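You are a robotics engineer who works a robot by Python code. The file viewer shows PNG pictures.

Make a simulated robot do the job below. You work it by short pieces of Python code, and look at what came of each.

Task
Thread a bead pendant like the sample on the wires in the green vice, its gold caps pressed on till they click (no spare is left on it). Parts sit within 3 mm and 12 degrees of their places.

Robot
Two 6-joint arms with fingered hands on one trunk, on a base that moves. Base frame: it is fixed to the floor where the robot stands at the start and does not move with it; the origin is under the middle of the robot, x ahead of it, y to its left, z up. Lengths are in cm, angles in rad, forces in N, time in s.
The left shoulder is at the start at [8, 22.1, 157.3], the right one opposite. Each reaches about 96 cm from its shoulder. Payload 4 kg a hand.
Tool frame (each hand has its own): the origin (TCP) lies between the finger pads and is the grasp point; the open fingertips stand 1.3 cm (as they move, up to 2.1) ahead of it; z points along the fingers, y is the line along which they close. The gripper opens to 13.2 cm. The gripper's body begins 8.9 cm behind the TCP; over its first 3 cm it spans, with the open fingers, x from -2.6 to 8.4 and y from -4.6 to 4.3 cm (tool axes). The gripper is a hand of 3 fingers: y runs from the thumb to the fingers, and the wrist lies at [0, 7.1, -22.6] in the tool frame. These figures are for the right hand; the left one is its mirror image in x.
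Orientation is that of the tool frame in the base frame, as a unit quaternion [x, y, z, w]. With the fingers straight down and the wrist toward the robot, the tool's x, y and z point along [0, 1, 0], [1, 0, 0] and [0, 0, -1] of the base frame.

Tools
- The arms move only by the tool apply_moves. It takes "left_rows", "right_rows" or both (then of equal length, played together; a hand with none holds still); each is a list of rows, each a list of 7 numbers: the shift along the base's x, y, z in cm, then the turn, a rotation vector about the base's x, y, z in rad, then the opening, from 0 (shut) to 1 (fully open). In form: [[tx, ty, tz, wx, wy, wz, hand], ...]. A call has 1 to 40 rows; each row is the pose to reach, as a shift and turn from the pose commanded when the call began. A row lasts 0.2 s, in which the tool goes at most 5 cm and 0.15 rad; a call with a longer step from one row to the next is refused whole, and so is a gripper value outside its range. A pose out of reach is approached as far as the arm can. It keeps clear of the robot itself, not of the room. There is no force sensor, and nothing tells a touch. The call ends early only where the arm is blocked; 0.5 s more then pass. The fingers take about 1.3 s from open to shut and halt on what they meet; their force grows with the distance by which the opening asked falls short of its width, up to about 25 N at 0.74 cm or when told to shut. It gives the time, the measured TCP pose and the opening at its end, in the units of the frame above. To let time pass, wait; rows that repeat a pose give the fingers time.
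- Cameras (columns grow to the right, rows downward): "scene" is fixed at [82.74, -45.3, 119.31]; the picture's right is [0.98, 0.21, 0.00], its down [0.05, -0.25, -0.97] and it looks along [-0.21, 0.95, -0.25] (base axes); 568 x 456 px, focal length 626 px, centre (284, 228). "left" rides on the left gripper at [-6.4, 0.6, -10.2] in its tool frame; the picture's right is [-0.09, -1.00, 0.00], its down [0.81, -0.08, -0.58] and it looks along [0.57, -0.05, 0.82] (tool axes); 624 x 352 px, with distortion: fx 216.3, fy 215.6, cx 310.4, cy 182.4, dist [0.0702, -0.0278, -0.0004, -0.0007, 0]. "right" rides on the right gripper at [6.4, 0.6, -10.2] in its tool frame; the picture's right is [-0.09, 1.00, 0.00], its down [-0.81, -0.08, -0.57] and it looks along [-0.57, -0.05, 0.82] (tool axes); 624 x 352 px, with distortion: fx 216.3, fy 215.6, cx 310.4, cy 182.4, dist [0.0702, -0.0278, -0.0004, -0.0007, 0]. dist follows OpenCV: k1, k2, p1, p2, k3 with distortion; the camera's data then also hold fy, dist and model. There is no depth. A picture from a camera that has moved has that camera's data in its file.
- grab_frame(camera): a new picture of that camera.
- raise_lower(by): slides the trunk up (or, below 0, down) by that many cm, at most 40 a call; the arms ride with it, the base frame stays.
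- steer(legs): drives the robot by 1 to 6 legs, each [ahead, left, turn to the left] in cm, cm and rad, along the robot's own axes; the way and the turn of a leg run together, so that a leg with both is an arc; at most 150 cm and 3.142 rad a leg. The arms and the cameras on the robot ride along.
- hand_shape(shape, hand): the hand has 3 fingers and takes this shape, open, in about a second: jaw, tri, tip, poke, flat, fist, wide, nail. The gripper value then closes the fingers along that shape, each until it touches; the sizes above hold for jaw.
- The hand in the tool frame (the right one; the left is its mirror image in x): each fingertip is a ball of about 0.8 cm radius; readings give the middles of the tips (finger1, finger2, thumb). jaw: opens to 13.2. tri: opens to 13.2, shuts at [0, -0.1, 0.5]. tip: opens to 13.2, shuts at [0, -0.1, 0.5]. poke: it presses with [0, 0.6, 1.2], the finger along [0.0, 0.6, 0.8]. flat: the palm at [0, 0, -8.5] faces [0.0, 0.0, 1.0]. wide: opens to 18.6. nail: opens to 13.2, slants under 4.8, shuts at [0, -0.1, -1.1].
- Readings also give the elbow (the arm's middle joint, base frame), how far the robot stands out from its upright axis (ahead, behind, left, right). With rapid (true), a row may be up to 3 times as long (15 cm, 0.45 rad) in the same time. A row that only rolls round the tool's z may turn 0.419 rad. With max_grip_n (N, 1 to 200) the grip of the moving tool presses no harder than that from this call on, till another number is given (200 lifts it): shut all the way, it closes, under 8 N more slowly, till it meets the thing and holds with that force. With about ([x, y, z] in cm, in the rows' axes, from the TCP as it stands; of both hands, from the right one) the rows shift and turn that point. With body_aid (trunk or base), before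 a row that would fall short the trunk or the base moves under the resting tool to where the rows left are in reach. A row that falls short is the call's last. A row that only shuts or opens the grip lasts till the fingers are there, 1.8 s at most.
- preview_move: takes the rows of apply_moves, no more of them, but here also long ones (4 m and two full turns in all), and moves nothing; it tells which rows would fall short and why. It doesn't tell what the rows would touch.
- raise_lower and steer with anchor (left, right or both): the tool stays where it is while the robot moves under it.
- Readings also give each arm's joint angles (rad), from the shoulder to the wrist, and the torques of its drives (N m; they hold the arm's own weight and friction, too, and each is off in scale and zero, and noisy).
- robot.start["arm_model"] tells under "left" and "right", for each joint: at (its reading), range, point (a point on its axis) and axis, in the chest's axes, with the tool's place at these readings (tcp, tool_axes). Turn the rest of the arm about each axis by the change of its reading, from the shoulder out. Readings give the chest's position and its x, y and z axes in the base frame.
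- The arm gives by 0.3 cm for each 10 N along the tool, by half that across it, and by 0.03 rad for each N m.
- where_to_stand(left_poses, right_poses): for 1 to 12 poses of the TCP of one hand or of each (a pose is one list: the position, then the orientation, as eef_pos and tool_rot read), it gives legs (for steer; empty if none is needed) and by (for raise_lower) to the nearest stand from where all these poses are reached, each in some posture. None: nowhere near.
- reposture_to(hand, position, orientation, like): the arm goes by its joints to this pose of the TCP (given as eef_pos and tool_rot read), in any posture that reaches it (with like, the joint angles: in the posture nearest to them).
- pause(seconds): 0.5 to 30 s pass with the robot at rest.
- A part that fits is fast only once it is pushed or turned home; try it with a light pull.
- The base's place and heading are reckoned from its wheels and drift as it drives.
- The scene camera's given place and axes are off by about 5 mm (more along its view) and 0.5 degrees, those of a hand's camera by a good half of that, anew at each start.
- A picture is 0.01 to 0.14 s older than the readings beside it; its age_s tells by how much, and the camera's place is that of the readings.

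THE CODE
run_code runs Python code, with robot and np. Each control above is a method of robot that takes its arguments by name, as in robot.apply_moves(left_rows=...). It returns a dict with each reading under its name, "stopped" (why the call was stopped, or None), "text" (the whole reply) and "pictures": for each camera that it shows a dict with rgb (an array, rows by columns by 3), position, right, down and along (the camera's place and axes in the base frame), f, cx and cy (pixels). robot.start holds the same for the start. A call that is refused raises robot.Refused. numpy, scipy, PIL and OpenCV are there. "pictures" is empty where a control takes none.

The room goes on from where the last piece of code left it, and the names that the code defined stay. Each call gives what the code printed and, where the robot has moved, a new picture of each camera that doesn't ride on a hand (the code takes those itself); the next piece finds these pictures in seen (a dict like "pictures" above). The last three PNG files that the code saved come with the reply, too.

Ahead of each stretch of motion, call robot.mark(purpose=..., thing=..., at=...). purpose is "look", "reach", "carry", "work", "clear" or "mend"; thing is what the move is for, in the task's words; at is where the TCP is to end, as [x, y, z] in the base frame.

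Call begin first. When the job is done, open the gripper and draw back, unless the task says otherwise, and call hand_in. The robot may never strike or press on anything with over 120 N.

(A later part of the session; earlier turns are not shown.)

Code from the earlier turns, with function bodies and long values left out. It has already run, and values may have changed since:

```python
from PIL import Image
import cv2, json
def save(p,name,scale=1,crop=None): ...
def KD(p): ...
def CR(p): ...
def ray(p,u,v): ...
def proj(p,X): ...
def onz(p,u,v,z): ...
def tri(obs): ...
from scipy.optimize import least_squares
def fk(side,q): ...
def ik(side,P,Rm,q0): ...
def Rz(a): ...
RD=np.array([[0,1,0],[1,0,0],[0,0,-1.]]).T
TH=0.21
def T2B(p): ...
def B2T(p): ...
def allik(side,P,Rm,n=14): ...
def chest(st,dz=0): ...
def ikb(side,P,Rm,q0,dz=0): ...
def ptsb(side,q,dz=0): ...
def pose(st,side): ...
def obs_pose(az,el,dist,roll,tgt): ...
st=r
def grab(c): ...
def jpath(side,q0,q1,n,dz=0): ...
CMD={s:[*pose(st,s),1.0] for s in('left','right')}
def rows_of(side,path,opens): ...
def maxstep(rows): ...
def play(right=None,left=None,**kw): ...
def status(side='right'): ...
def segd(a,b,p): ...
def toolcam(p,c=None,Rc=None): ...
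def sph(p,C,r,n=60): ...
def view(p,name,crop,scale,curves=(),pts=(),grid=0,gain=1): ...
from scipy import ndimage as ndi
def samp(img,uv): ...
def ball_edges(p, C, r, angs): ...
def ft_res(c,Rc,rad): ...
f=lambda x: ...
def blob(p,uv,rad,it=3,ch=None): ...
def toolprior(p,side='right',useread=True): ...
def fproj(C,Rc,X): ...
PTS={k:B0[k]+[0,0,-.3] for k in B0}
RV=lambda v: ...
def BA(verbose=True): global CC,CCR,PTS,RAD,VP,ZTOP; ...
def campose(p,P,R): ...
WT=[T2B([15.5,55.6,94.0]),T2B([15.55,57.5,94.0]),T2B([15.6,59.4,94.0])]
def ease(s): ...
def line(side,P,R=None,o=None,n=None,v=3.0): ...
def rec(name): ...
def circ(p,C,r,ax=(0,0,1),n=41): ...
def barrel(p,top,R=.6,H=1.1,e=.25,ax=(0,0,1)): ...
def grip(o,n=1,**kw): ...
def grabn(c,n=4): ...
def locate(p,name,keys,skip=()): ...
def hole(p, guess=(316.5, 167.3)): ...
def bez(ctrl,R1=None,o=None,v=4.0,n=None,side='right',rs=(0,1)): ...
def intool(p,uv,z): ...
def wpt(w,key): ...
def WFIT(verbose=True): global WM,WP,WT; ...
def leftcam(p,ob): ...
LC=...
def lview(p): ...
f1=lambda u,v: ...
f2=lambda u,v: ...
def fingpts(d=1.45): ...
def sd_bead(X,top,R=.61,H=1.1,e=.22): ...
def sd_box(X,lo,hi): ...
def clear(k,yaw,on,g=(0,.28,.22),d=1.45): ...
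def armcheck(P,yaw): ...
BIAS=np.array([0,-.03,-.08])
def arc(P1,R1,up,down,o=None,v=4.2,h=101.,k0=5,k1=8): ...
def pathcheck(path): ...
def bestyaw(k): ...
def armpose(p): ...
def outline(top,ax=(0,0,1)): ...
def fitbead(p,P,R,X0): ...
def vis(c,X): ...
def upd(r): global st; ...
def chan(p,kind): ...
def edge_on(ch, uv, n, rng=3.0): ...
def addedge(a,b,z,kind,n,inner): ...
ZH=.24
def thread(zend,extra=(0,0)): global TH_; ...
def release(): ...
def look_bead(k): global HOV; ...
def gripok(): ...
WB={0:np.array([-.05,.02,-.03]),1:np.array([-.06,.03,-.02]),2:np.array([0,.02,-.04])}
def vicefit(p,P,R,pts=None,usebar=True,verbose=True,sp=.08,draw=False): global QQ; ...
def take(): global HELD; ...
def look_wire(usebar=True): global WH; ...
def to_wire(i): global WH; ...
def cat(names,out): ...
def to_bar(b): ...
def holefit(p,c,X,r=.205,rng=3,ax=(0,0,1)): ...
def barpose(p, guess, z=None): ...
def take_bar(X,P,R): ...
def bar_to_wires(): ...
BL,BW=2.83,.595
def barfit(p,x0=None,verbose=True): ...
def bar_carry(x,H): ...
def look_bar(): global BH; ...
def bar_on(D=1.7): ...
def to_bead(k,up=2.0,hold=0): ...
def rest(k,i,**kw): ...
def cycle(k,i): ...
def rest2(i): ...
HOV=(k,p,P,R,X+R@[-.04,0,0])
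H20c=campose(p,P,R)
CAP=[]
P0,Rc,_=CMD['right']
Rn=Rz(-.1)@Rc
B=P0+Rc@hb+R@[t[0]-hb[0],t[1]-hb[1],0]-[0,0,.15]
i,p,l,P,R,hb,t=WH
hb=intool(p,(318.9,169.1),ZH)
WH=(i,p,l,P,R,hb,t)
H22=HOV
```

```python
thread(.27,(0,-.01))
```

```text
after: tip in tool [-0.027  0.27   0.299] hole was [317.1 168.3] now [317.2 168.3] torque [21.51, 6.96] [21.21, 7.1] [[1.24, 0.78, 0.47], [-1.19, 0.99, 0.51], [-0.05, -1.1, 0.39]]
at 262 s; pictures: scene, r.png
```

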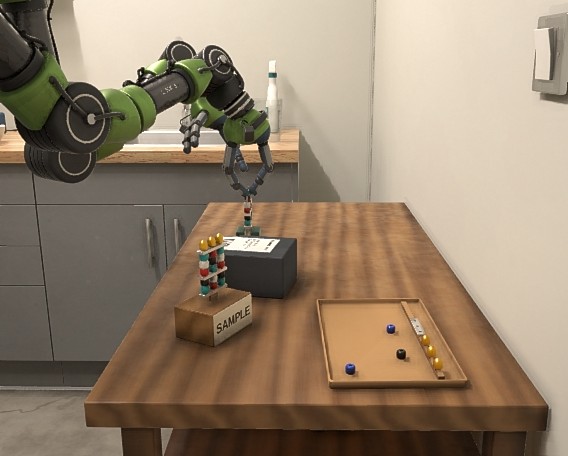

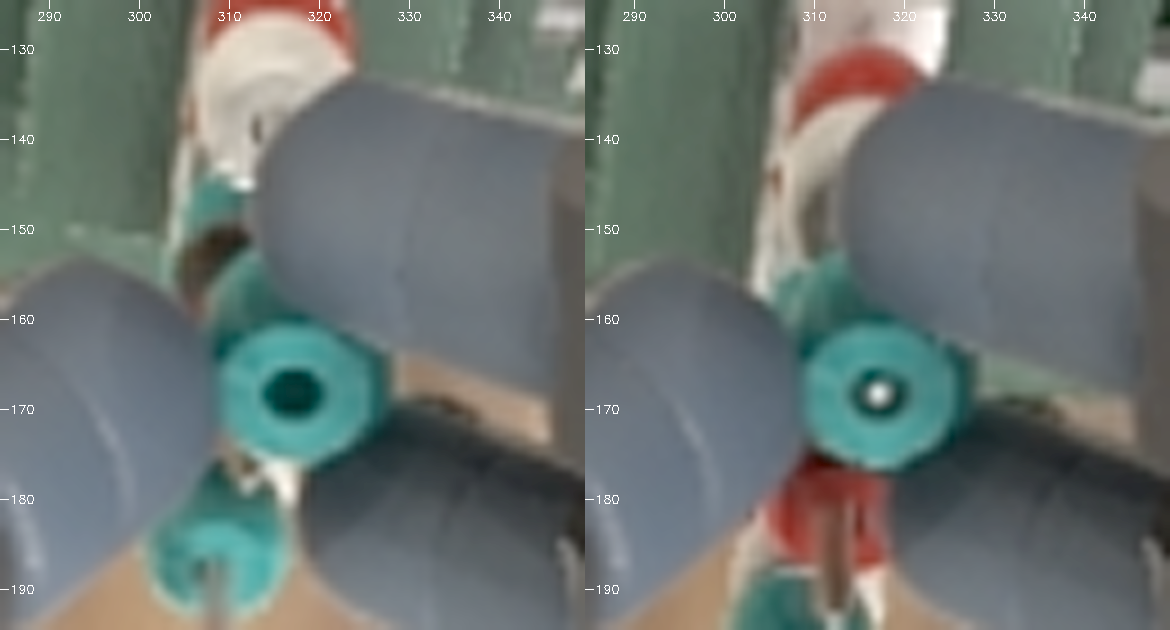

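```python
release()
C=PTS['B1b'];Rt=Rz(TH+np.pi+.004)@RD;P1=C-Rt@np.array([0,0,2.15])-BIAS+[0.02,-.06,0]
pa=arc(P1,Rt,2.0,1.5,o=.13,k0=4,k1=12);print(pathcheck(pa[0]))
pv=robot.preview_move(right_rows=rows_of('right',*pa));print(pv['text'])
if 'every row is in reach' in pv['text']:
    robot.mark(purpose='reach',thing='spacer bar',at=list(map(float,P1-[0,0,1.9])))
    play(right=pa);status()
    pb=grabn('right',3);P,R=armpose(pb);c=campose(pb,P,R);HB1=(pb,P,R)
    x0=np.r_[R.T@(C*[1,1,0]+[0,0,81.57]-P),0,0,0];print(x0)
    uv,X,zz=barpose(pb,x0[:3]);print(X,zz)
    view(pb,'r.png',(220,0,420,230),5,pts=uv,grid=10,gain=1.2)
```

```text
joint margin 0.13, forearm-sample 13.4, box 8.2
every row is in reach
right fingertips at the last pose, as now bent (base frame): [[82.1, 38.3, 83.2], [81.5, 40.6, 83.3], [84.8, 40.1, 83.4]]
right t 268.0 T [42.062 17.261 83.99 ] err [ 0.116 -0.056  0.123] rot [ 0.003 -0.005 -0.001] gap 1.48 [[1.12, 1.57, 0.59], [-1.21, 1.74, 0.63], [-0.06, -1.76, 0.41]] q [-0.237, 0.593, 0.0, 0.979, -0.19, -0.888, -2.843] chest [11.3, 32.94, 139.4]
[-0.102  0.048  2.279  0.     0.     0.   ]
[[ 1.848  0.005  2.279]
 [-0.039  0.007  2.279]
 [-1.926  0.011  2.279]] 2.3395205250099504
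at 268 s; pictures: scene, rel.png, r.png
```

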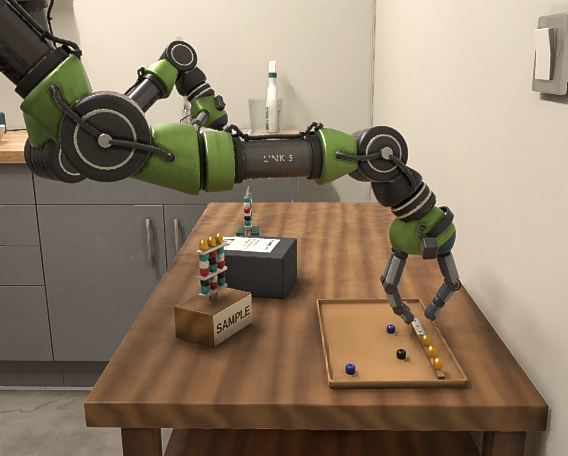

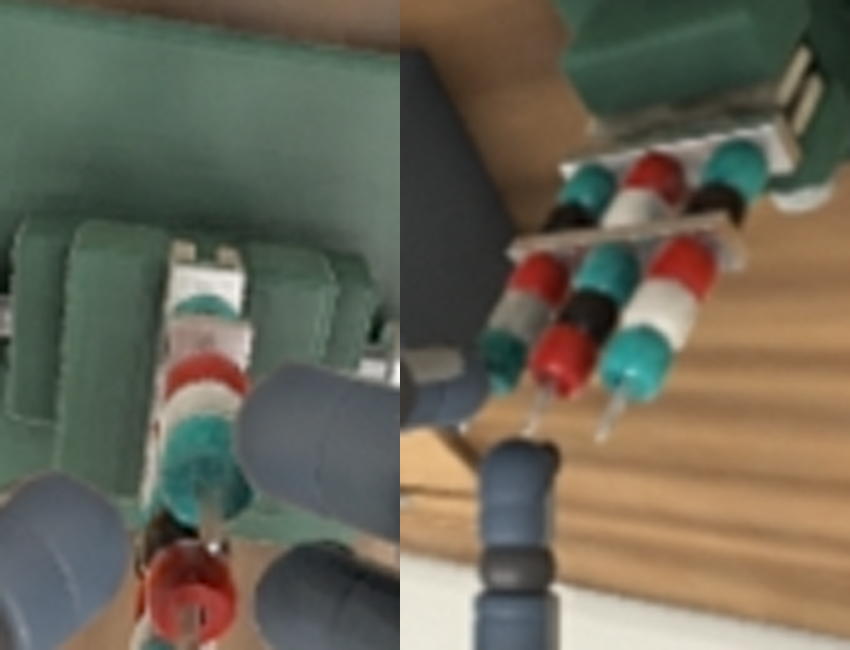

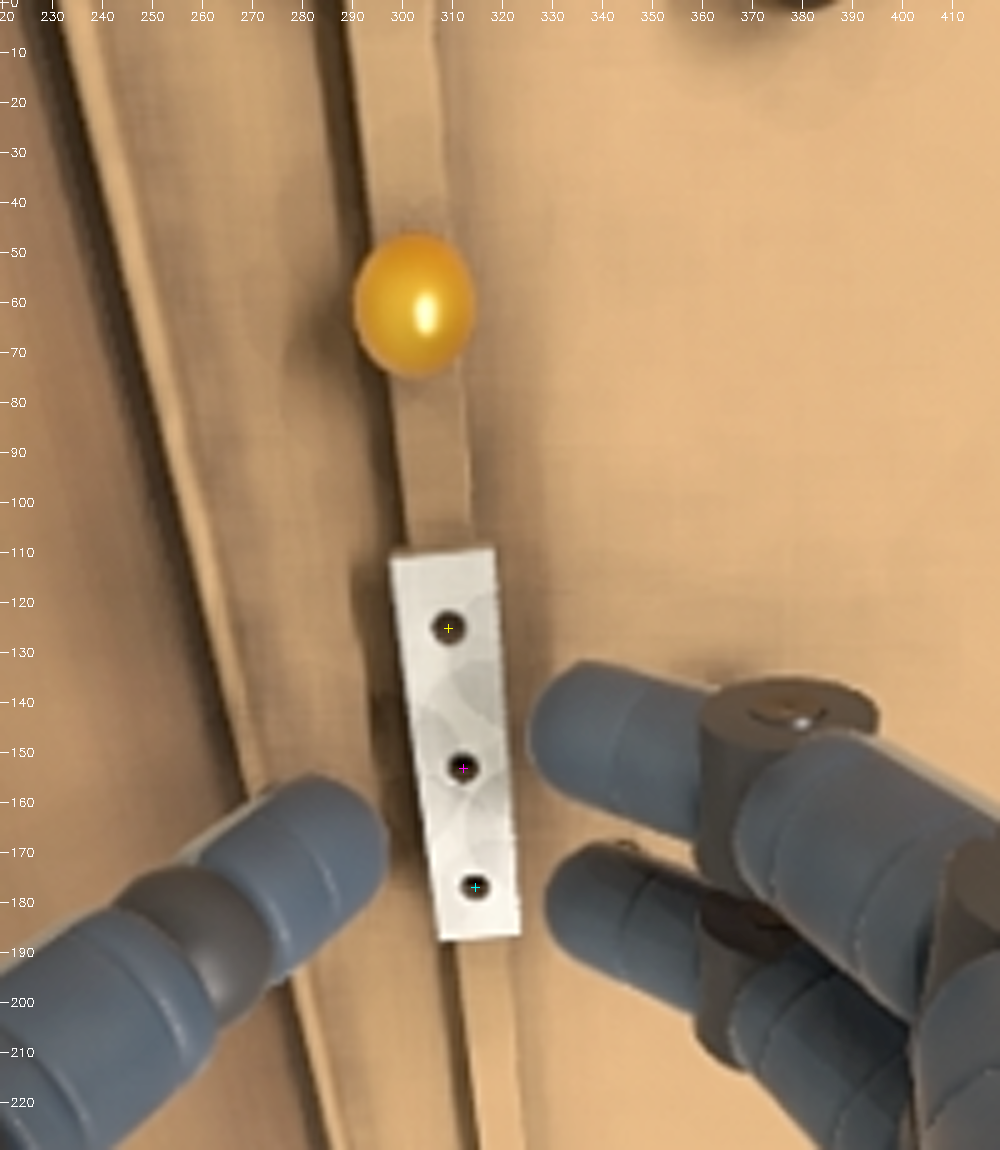

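```python
pa=take_bar(np.array([-.05,.008,2.30]),P,R);HB1b=(pa,*armpose(pa))
grip(0,max_grip_n=3);pc=grabn('right',2);xb=np.array([0,0,.3,0,0,.01]);x,H=barfit(pc,xb);print(st['right_fingertips'],st['right_joint torques'])
Image.fromarray(np.hstack([view(q,None,(275,110,355,215),7,grid=10,gain=1.2) for q in(pa,pc)])).save('r.png')
view(grabn('scene',4),'s.png',(385,300,460,360),12,gain=1.2)
```

```text
[[1.12, 1.57, 0.59], [-1.21, 1.74, 0.63], [-0.06, -1.76, 0.41]] [-1.04, 21.49, 0.34, 6.84, -0.31, 0.6, -0.01] ([array([307.721, 137.234]), array([311.011, 167.944]), array([313.766, 193.482])], array([[ 1.924, -0.052,  0.33 ],
       [ 0.021, -0.054,  0.33 ],
       [-1.871, -0.054,  0.33 ]]), np.float64(0.3190486845116105))
bar [ 0.029 -0.037  0.275  0.018  0.01  -0.025 -0.055] rms 0.275 77
[[1.2, 1.2, 0.5], [-1.23, 1.21, 0.5], [0.0, -1.38, 0.42]] [-0.97, 20.54, 0.36, 7.02, -0.19, 0.36, -0.06]
at 270 s; pictures: scene, r.png, s.png
```

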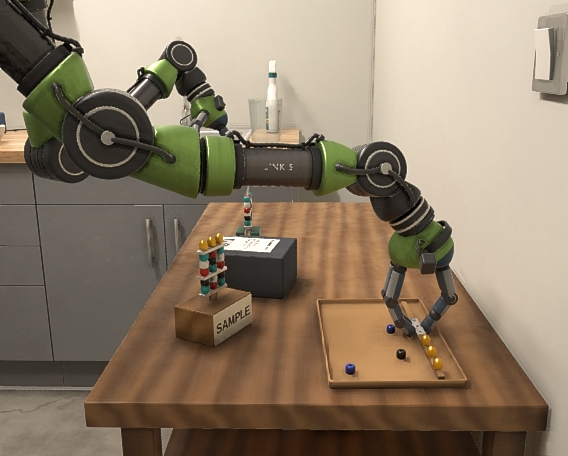

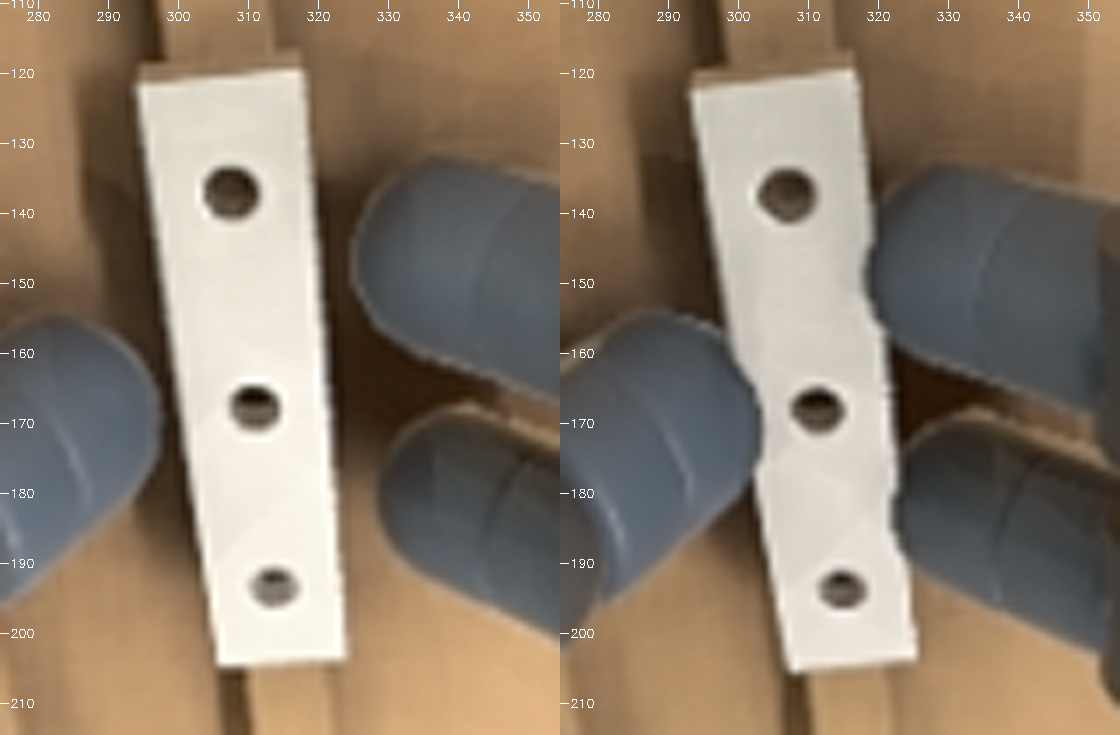

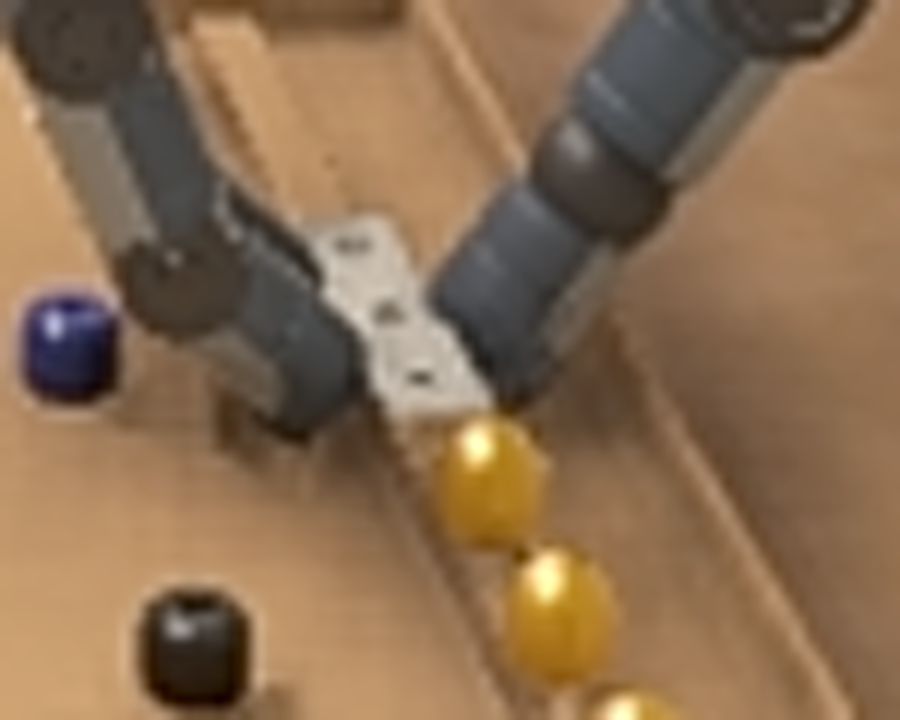

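```python
robot.mark(purpose='carry',thing='spacer bar',at=list(map(float,WT[1]+[0,0,-.6])))
xb=np.array([0,0,.28,0,0,-.02]);WB[1]=np.array([.01,.05,.01])
Rt=Rz(WM[3]+np.pi+x[5])@RD
P1=WT[1]-Rt@np.array([H[1,0],H[1,1]+.02,1.2])-WB[1]
pa=arc(P1,Rt,2.0,1.5,v=3.8,h=102,k0=13,k1=5);print(pathcheck(pa[0]),len(pa[0]));play(right=pa);look_bar()
```

```text
joint margin 0.16, forearm-sample 13.0, box 8.6 24
fit [-0.008 -0.019  0.039 -0.     0.    -0.002] n 42 edge res {0: 0.09, 1: -0.04, 2: 0.19, 5: -0.19, 6: 0.1, 7: -0.01} []
bar [ 0.046 -0.014  0.246  0.013  0.008 -0.011 -0.044] rms 0.35 77
holes [[ 1.942 -0.034  0.231]
 [ 0.046 -0.014  0.246]
 [-1.85   0.007  0.261]] 
tips [[ 1.924 -0.115  1.26 ]
 [ 0.029 -0.061  1.26 ]
 [-1.866 -0.006  1.259]] 
P-cmd [-0.032  0.044  0.07 ]
at 275 s; pictures: scene, r.png
```

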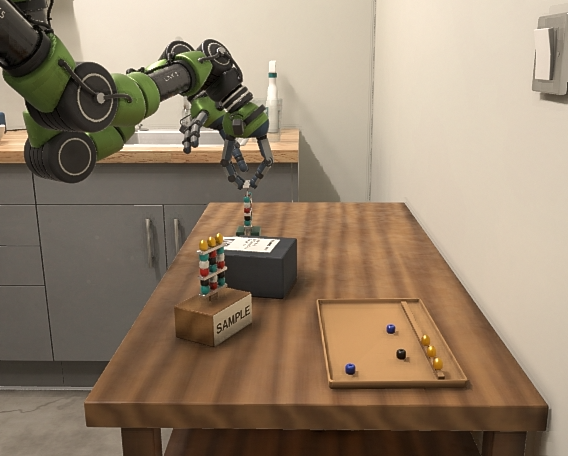

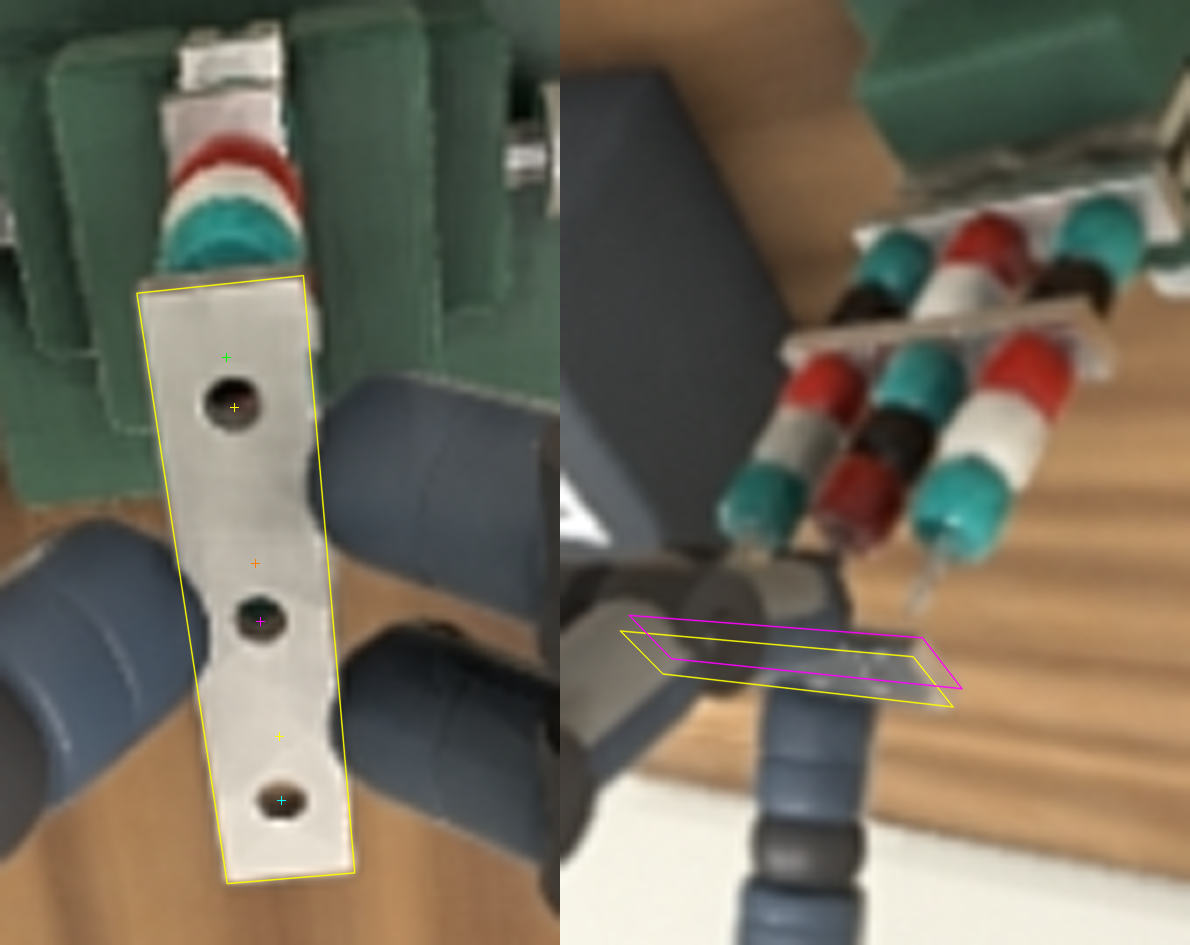

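```python
import inspect
p,P,R,x,H,T=BH;P0,Rc,_=CMD['right'];m=(T-H).mean(0);dl=R@np.array([m[0],m[1]+.01,0]);Rn=Rz(.015)@Rc
robot.mark(purpose='carry',thing='spacer bar',at=list(map(float,P0+dl-[0,0,2.0])))
play(right=([(P0+dl-[0,0,z],Rn) for z in(.12,.45,.8,1.2,1.65,2.0)],[0]*6))
q=grabn('right',3);P2,R2_=vicefit(q,*toolprior(q));x2,H2=barfit(q,xb);T2=np.array([R2_.T@(w-P2) for w in WT]);print(H2,T2,st['right_joint torques'],st['right_fingertips'])
c=campose(q,P2,R2_);a=view(q,None,(275,90,355,225),7,pts=[proj(c,w) for w in WT]);b=view(grabn('left',2),None,(295,70,385,205),7)
Image.fromarray(np.hstack([a,b])).save('r.png')
```

```text
fit [ 0.007  0.029  0.098  0.    -0.    -0.001] n 39 edge res {0: 0.02, 1: -0.01, 2: 0.09, 5: 0.07, 6: 0.07, 7: 0.08} []
bar [ 0.04  -0.013  0.194  0.016  0.012 -0.011 -0.178] rms 0.335 73
[[ 1.936 -0.034  0.172]
 [ 0.04  -0.013  0.194]
 [-1.856  0.008  0.217]] [[ 1.9    0.001 -0.709]
 [ 0.005  0.027 -0.715]
 [-1.891  0.052 -0.721]] [-0.51, 21.73, 0.4, 7.21, -0.44, 0.35, -0.05] [[1.2, 1.2, 0.5], [-1.23, 1.21, 0.5], [-0.02, -1.29, 0.42]]
at 277 s; pictures: scene, r.png
```

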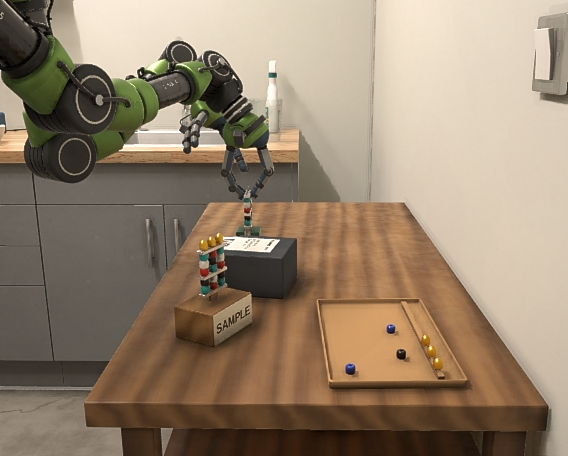

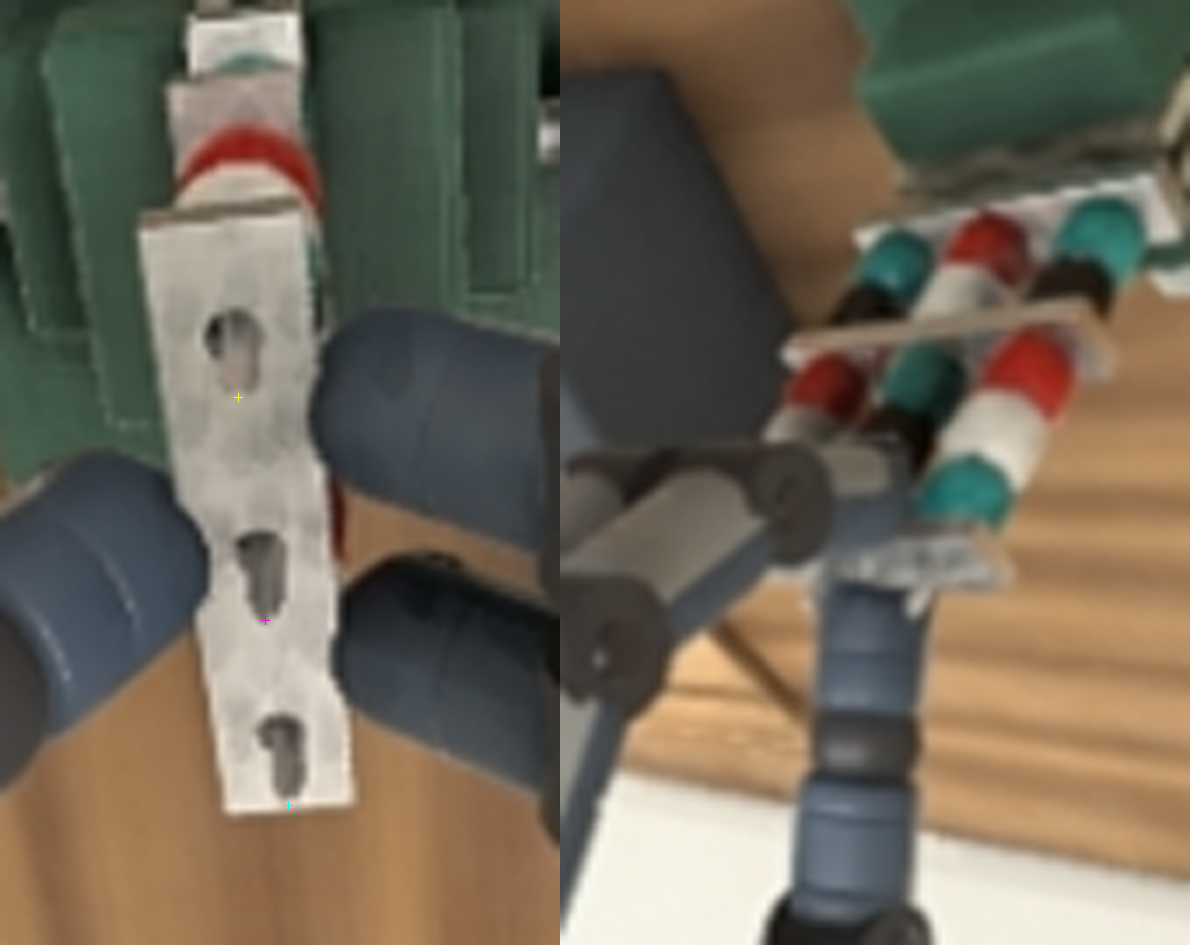

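```python
def pp(o):
    return o if isinstance(o,dict) else o[0]
for n in ['HB1','H20c','H22']:
    o=globals()[n];print(n,type(o),[type(x) for x in o] if not isinstance(o,dict) else list(o.keys()))
a=view(pp(HB1),None,(270,20,340,100),8,grid=10,gain=1.2)
b=view(pp(H20c),None,(270,165,350,255),7,grid=10,gain=1.2)
Image.fromarray(a).save('a.png');Image.fromarray(b).save('b.png');cat(['a.png','b.png'],'r.png')
s=grabn('scene',6)
a=view(s,None,(410,325,460,385),12,grid=10);b=view(s,None,(190,225,240,285),12,grid=10)
Image.fromarray(np.hstack([a,b])).save('s.png')
import os;os.remove('a.png');os.remove('b.png')
```

```text
HB1 <class 'tuple'> [<class 'dict'>, <class 'numpy.ndarray'>, <class 'numpy.ndarray'>]
H20c <class 'dict'> ['position', 'right', 'down', 'along', 'f', 'cx', 'cy', 'fy', 'dist', 'model', 'age_s', 'rgb', 'st']
H22 <class 'tuple'> [<class 'tuple'>, <class 'dict'>, <class 'numpy.ndarray'>, <class 'numpy.ndarray'>, <class 'numpy.ndarray'>]
at 277 s; pictures: r.png, s.png
```

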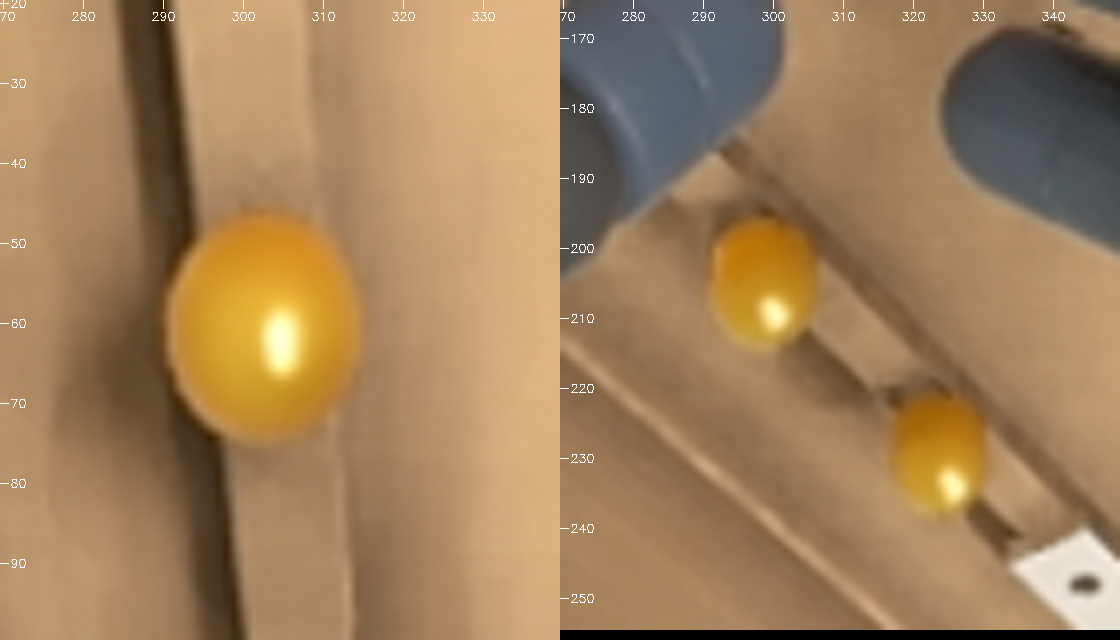

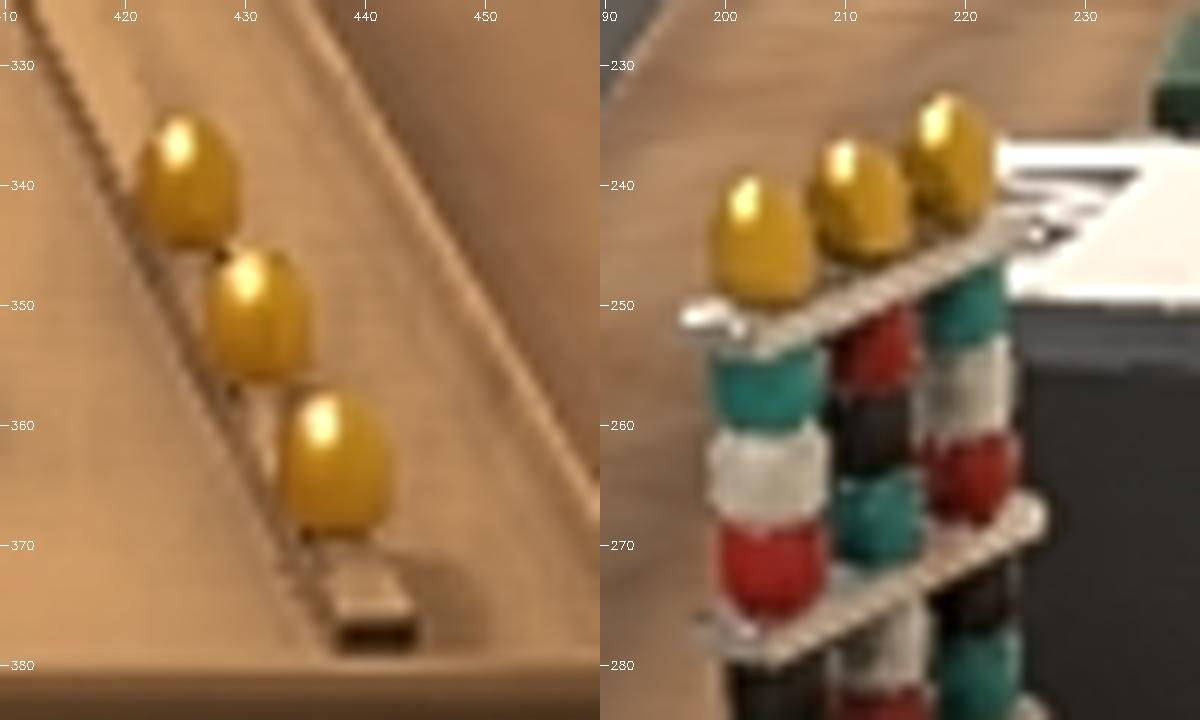

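```python
print(WH[1]['st']['right_fingertips'],WH[1]['st']['right_finger_gap'],WH[5],ZH,BW,BL,BIAS)
def gold(p):
    a=p['rgb'].astype(float);return ndi.gaussian_filter((np.minimum(a[...,0],a[...,1]*1.35)-a[...,2])/(a.sum(2)+30)*2,.4)
def capprof(sh):
    a,cu,cl,z0=sh
    up=[(a*np.cos(t),cu*np.sin(t)) for t in np.linspace(0,np.pi/2,14)]
    lo=[(a*np.sqrt(max(1-(z/cl)**2,0)),-z) for z in np.linspace(0,z0,7)[1:]]
    return np.array(up+lo)
_t=np.linspace(0,2*np.pi,48,endpoint=False)
def cappts(E,sh,tilt=(0,0),up=1):
    pr=capprof(sh);X=np.stack([np.outer(pr[:,0],np.cos(_t)),np.outer(pr[:,0],np.sin(_t)),np.repeat(up*pr[:,1:],48,1)],-1).reshape(-1,3)
    return X@RV([tilt[0],tilt[1],0]).T+E
def caphull(c,E,sh,tilt=(0,0),up=1):
    uv=proj(c,cappts(E,sh,tilt,up));h=cv2.convexHull(uv.astype(np.float32),returnPoints=False)[:,0];return uv[np.r_[h,h[0]]]
def sdist(H,Q):
    e=np.diff(H,axis=0);n=np.c_[e[:,1],-e[:,0]];n/=np.linalg.norm(n,axis=1)[:,None]+1e-12
    n*=np.sign(((H[:-1]-H.mean(0))*n).sum(1))[:,None]
    return ((Q[:,None]-H[None,:-1])*n[None]).sum(2).max(1)
def rimpts(p,uv,r0,r1,n=48):
    g=-ndi.gaussian_filter(p['rgb'][...,2].astype(float),.4)/255*0+gold(p);t=np.linspace(0,2*np.pi,n,endpoint=False);d=np.c_[np.cos(t),np.sin(t)]
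    m=(r0+r1)/2;tt,s=edge_on(g,np.array(uv)+d*m,d,(r1-r0)/2);return np.array(uv)+d*(m+tt)[:,None],s
cHB=campose(HB1[0],HB1[1],HB1[2]);c22=campose(H22[1],H22[2],H22[3])
SH=[.6,1.0,.7,.5]
ims=[]
for c,uv,r in((cHB,(302.3,60.3),(10,17)),(H20c,(323.8,229.3),(5,10)),(H20c,(298.8,205),(5,11))):
    Q,s_=rimpts(c,uv,*r);ims.append(view(c,None,(uv[0]-20,uv[1]-20,uv[0]+20,uv[1]+20),10,[np.vstack([Q,Q[:1]]),caphull(c,CAP[0 if uv[0]>300 else 1],SH)]))
Image.fromarray(np.hstack([i[:390] for i in ims])).save('r.png')
view(c22,'s.png',(0,0,624,352),2,[caphull(c22,k,SH) for k in CAP])
for k in CAP: print([ (y,np.round(armcheck(k+[0,0,.9],y),2).tolist()) for y in(2.4,2.6,2.8,2.95,3.1)])
```

```text
[[1.24, 0.78, 0.47], [-1.19, 0.99, 0.51], [-0.05, -1.1, 0.39]] 0.24 [0.02  0.298 0.24 ] 0.24 0.595 2.83 [ 0.   -0.03 -0.08]
[(2.4, [0.71, 14.79]), (2.6, [0.79, 14.21]), (2.8, [0.54, 14.06]), (2.95, [0.34, 14.17]), (3.1, [0.12, 14.43])]
[(2.4, [0.76, 15.37]), (2.6, [0.72, 15.05]), (2.8, [0.47, 15.11]), (2.95, [0.26, 15.34]), (3.1, [0.04, 15.7])]
[(2.4, [0.79, 16.47]), (2.6, [0.65, 16.35]), (2.8, [0.39, 16.56]), (2.95, [0.18, 16.88]), (3.1, [-1.0, 17.08])]
at 277 s; pictures: r.png, s.png
```

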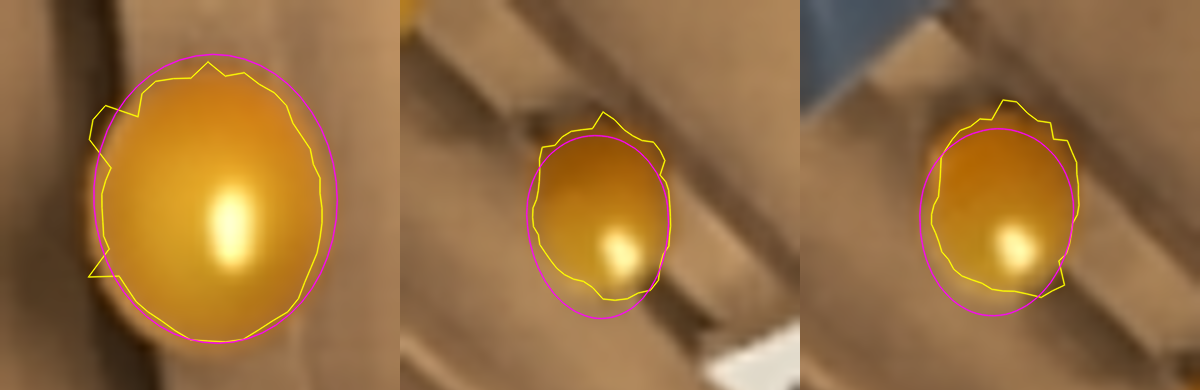

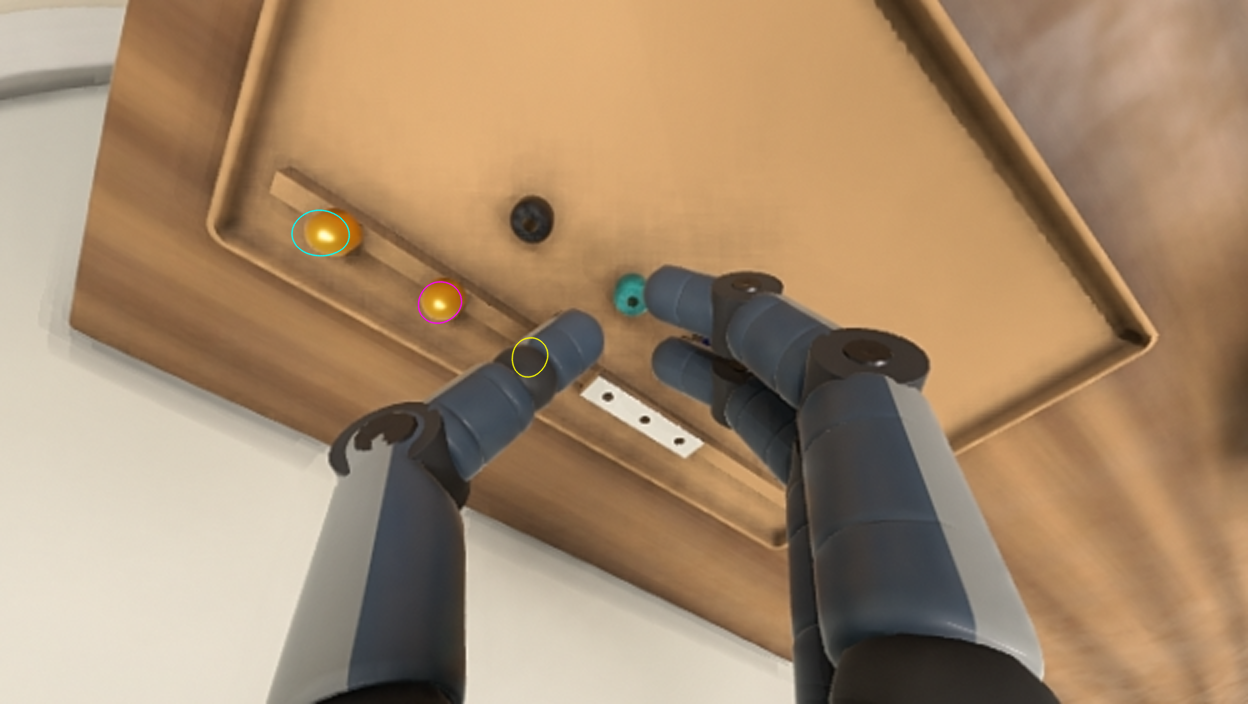

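```python
def resamp(H,n=48):
    s=np.r_[0,np.cumsum(np.linalg.norm(np.diff(H,axis=0),axis=1))];u=np.linspace(0,s[-1],n,endpoint=False)
    P=np.c_[np.interp(u,s,H[:,0]),np.interp(u,s,H[:,1])];T=np.roll(P,-1,0)-np.roll(P,1,0);N=np.c_[T[:,1],-T[:,0]];N/=np.linalg.norm(N,axis=1)[:,None]
    return P,N*np.sign(((P-P.mean(0))*N).sum(1))[:,None]
def coledge(p,P,N,rng):
    a=p['rgb'].astype(float)/255;t=np.arange(-rng-1.5,rng+1.51,.1);uv=P[:,None]+t[None,:,None]*N[:,None]
    g=np.stack([samp(a[...,k],uv) for k in range(3)],-1);d=ndi.gaussian_filter1d(np.gradient(g,axis=1),5,axis=1)*10
    dv=g[:,t<-.8].mean(1)-g[:,t>.8].mean(1);dv/=np.linalg.norm(dv,axis=1)[:,None]+1e-9
    e=-(d*dv[:,None]).sum(2);e[:,:15]=-9;e[:,-15:]=-9;i=e.argmax(1);return P+t[i][:,None]*N,e.max(1),g[:,:5].mean(1),g[:,-5:].mean(1)
def isgold(c): return (c[:,0]>c[:,2]*1.7)&(c[:,0]>.25)
cs=[cHB,H20c,H20c,c22,c22,s,s,s];ix=[0,0,1,1,2,0,1,2]
seed=[(302.3,60.3),(323.8,229.3),(298.8,205),(220,150),(165.5,115.5),(425.2,339.7),(431.2,351),(437.7,363.1)]
sh=np.array([.6,1.0,.7,.5]);E=[np.array([*k[:2],81.77]) for k in CAP]
off=[np.array(u)-(lambda H:(H.min(0)+H.max(0))/2)(caphull(c,E[i],sh)) for c,i,u in zip(cs,ix,seed)]
for rng in(2,1.3,1):
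    QS=[]
    for c,i,o in zip(cs,ix,off):
        P_,N_=resamp(caphull(c,E[i],sh)+o);Q,s_,ci,co=coledge(c,P_,N_,rng);QS.append(Q[s_>.03])
    f=lambda x:np.concatenate([sdist(caphull(c,E[i],[x[0],x[1],x[2],.5])+x[3+2*j:5+2*j],Q)/.3 for j,(c,i,Q) in enumerate(zip(cs,ix,QS))]+[[(x[2]-.7)/.2]])
    r=least_squares(f,np.r_[sh[:3],np.ravel(off)],loss='soft_l1',diff_step=None,x_scale=np.r_[[.05]*3,[1]*16]);sh=np.r_[r.x[:3],.5];off=list(r.x[3:].reshape(-1,2));print(sh,np.std(r.fun)*.3)
ims=[]
for c,i,o,Q,u in zip(cs,ix,off,QS,seed):
    u=np.round(u);ims.append(view(c,None,(u[0]-18,u[1]-18,u[0]+18,u[1]+18),9,[caphull(c,E[i],sh)+o]))
Image.fromarray(np.vstack([np.hstack(ims[:4]),np.hstack(ims[4:])])).save('r.png')
obs=[(c,*(proj(c,E[i])+o)) for c,i,o in zip(cs,ix,off)]
for k in range(3):
    ob=[o for o,i in zip(obs,ix) if i==k];X,e=tri(ob);print(k,B2T(X),e,[B2T(onz(*o,81.77)) for o in ob])
```

```text
[0.595 0.709 1.283 0.5  ] 0.5792360543197225
[0.596 0.692 1.309 0.5  ] 0.4663774993314733
[0.596 0.695 1.295 0.5  ] 0.4068161117853325
0 [42.005 11.777 82.889] [0.173, 0.701, 0.655] [array([42.031, 12.065, 81.77 ]), array([41.969, 12.058, 81.77 ]), array([43.262, 15.358, 81.77 ])]
1 [41.902  8.527 82.728] [0.541, 0.474, 0.886] [array([41.987,  8.614, 81.77 ]), array([42.023,  8.669, 81.77 ]), array([43.346, 11.91 , 81.77 ])]
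2 [42.081  5.52  82.797] [0.629, 0.629] [array([42.025,  5.275, 81.77 ]), array([43.319,  8.266, 81.77 ])]
at 277 s; pictures: r.png
```

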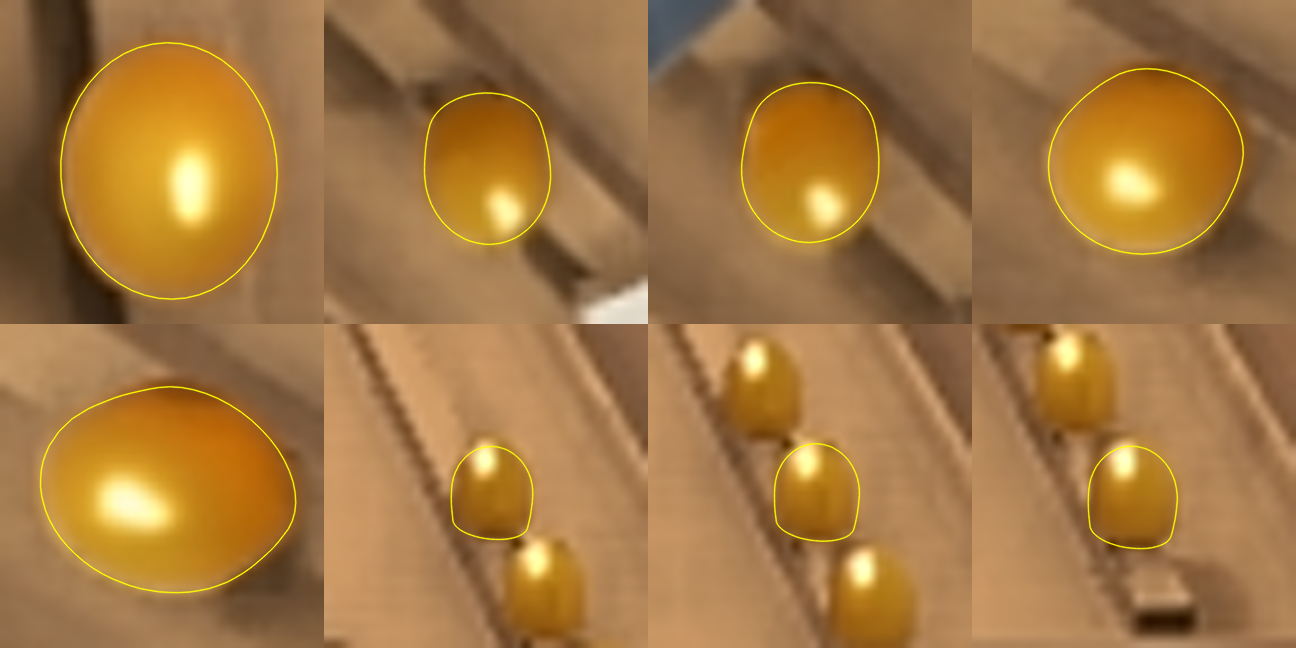

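```python
CAPE=[T2B([42.0,12.06,81.77]),T2B([42.005,8.64,81.77]),T2B([42.02,5.27,81.77])]
SH=np.array([.6,.92,.8,.5])
GC=np.array([.02,.32,.9])   # cap equator in the tool frame when held
def cap_pose(k,yaw,h=0):
    R=Rz(TH+yaw)@RD;return CAPE[k]-R@GC-BIAS+[0,0,h],R
P1,R1=cap_pose(0,2.8,1.6)
robot.mark(purpose='clear',thing='spacer bar',at=list(map(float,CMD['right'][0]+[0,0,3])))
grip(.15)
path,op=arc(P1,R1,3,1.5,.15,k0=4,k1=12)
n=len(op);op=[.15 if i<n//2 else .095 for i in range(n)]
print(n,pathcheck(path))
robot.mark(purpose='reach',thing='gold cap',at=list(map(float,P1)))
play(right=(path,op));status()
p=grabn('right',3);l=grabn('left',3);P,R=armpose(p);c=campose(p,P,R);HC=(p,P,R);LB=l
a=view(p,None,(265,80,355,200),8,[caphull(c,k,SH) for k in CAPE],grid=10);b=view(lview(l),None,(290,80,390,200),8,pts=[proj(LC,w) for w in WT])
Image.fromarray(np.hstack([a,b])).save('r.png')
```

```text
23 joint margin 0.42, forearm-sample 14.6, box 8.4
right t 283.3 T [42.532 12.079 84.31 ] err [ 0.197  0.122 -0.04 ] rot [-0.002 -0.004 -0.003] gap 1.44 [[1.15, 1.32, 0.47], [-1.23, 1.52, 0.51], [-0.02, -1.62, 0.41]] q [-0.188, 0.602, 0.0, 0.976, -0.403, -0.986, -2.491] chest [11.49, 32.94, 139.39]
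at 283 s; pictures: scene, r.png
```

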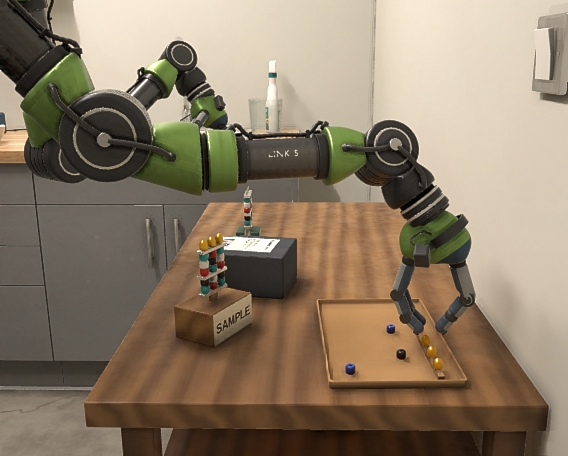

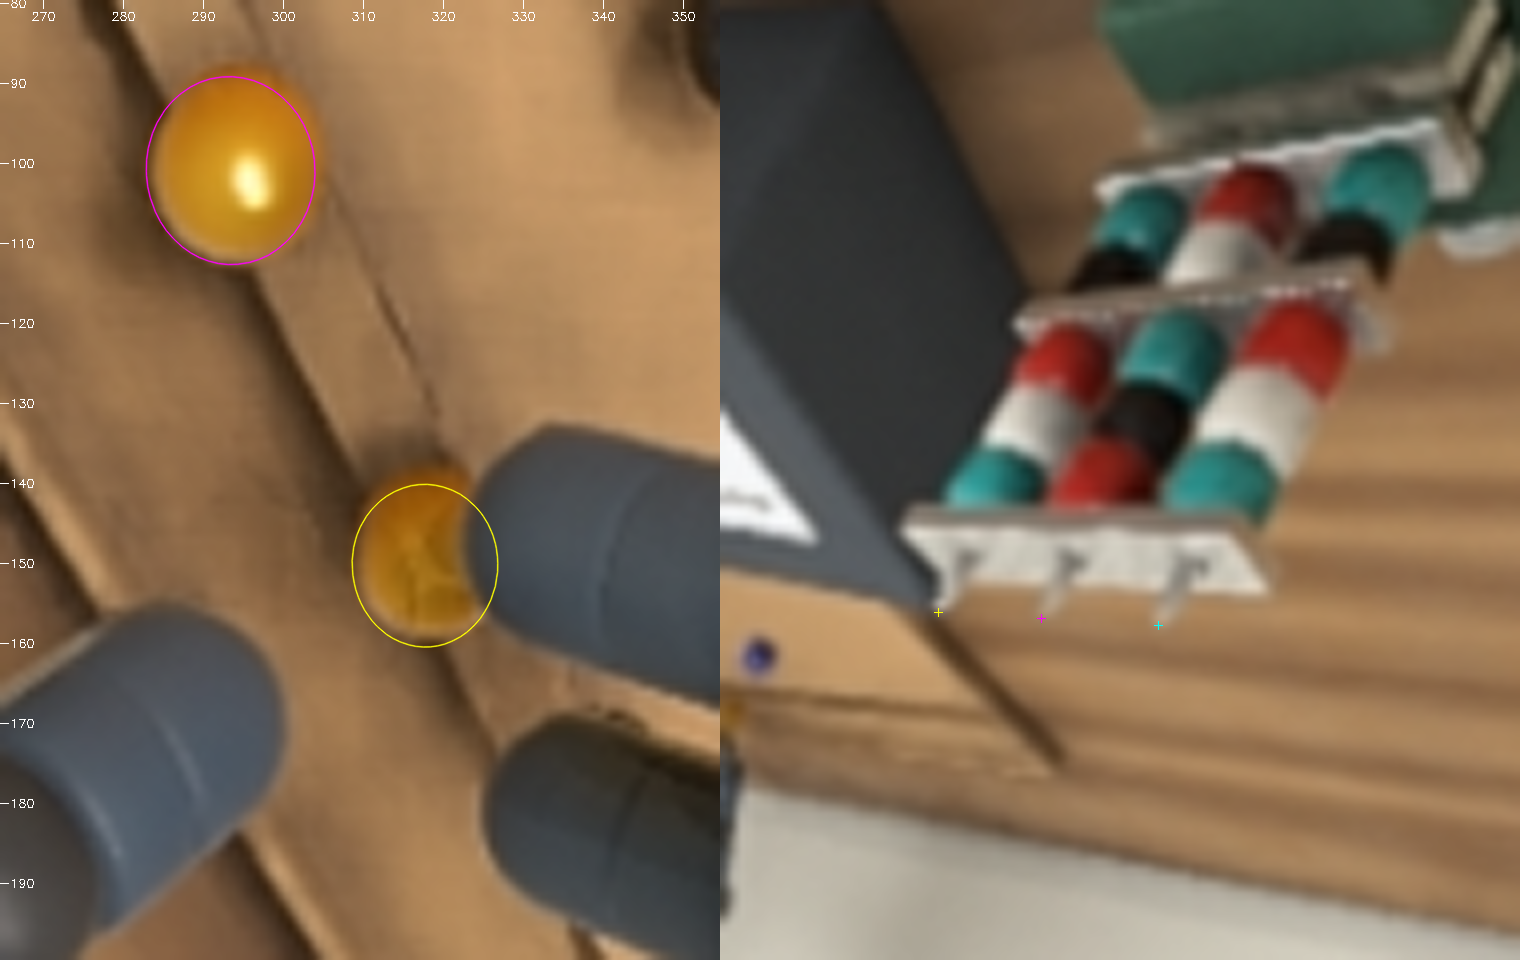

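```python
def capfit(p,E0,sh=None,free=(0,1),tilt=(0,0),mask=None,tc=None,up=-1,prior=None,rngs=(2.5,1.5,1.1),verbose=True):
    sh=SH if sh is None else sh;tc=toolcam(p,CC,CCR) if tc is None else tc
    x=np.r_[E0,tilt].astype(float);x0=x.copy();free=list(free);sg=np.array([1,1,1,.2,.2]) if prior is None else np.array(prior)
    def full(y):
        z=x0.copy();z[free]=y;return z
    for rng in rngs:
        P_,N_=resamp(caphull(tc,x[:3],sh,x[3:],up));Q,s_,ci,co=coledge(p,P_,N_,rng)
        ok=(s_>.025)&isgold(ci)
        if mask is not None: ok&=mask(Q,co)
        f=lambda y:np.r_[sdist(caphull(tc,full(y)[:3],sh,full(y)[3:],up),Q[ok])/.35,((full(y)-x0)/sg)[free]]
        def jac(y):
            return np.array([(f(y+h)-f(y-h))/.02 for h in np.eye(len(y))*.01]).T
        r=least_squares(f,x[free],jac,loss='soft_l1');x=full(r.x)
    if verbose: print('cap',x,'n',ok.sum(),'res mean/rms',(r.fun[:ok.sum()].mean()*.35).round(2),(r.fun[:ok.sum()].std()*.35).round(2))
    return x,Q[ok]
notfinger=lambda Q,co:co[:,0]>co[:,2]*1.15
p2=grabn('right',4);print(pose(p2['st'],'right')[0]-CMD['right'][0],toolprior(p2)[0]-CMD['right'][0],toolprior(p)[0]-CMD['right'][0]);p=p2
P,R=armpose(p);HC=(p,P,R);tc=toolcam(p,CC,CCR);cv=[];pts=[]
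for k in range(3):
    E0=R.T@(CAPE[k]-P);print(k,E0)
    x,Q=capfit(p,E0,mask=notfinger);cv.append(caphull(tc,x[:3],SH,up=-1));pts+=list(Q);print('   table',B2T(P+R@x[:3]))
    x,Q=capfit(p,E0,mask=notfinger,free=(0,1,2))
view(p,'r.png',(235,10,345,180),6,cv,pts,grid=10);
```

```text
[ 0.197  0.122 -0.04 ] [0.155 0.004 0.023] [0.155 0.004 0.023]
0 [0.034 0.378 2.535]
cap [0.117 0.425 2.535 0.    0.   ] n 36 res mean/rms 0.21 0.34
   table [41.928 11.998 81.77 ]
cap [0.345 0.452 2.089 0.    0.   ] n 36 res mean/rms 0.01 0.36
1 [ 3.254 -0.775  2.545]
cap [ 3.277 -0.724  2.545  0.     0.   ] n 48 res mean/rms 0.13 0.23
   table [41.95   8.635 81.77 ]
cap [ 3.323 -0.706  2.366  0.     0.   ] n 48 res mean/rms -0.01 0.25
2 [ 6.423 -1.92   2.554]
cap [ 6.442 -1.875  2.554  0.     0.   ] n 48 res mean/rms 0.25 0.3
   table [41.971  5.267 81.77 ]
cap [ 6.444 -1.821  2.299  0.     0.   ] n 48 res mean/rms -0.01 0.33
at 283 s; pictures: r.png
```

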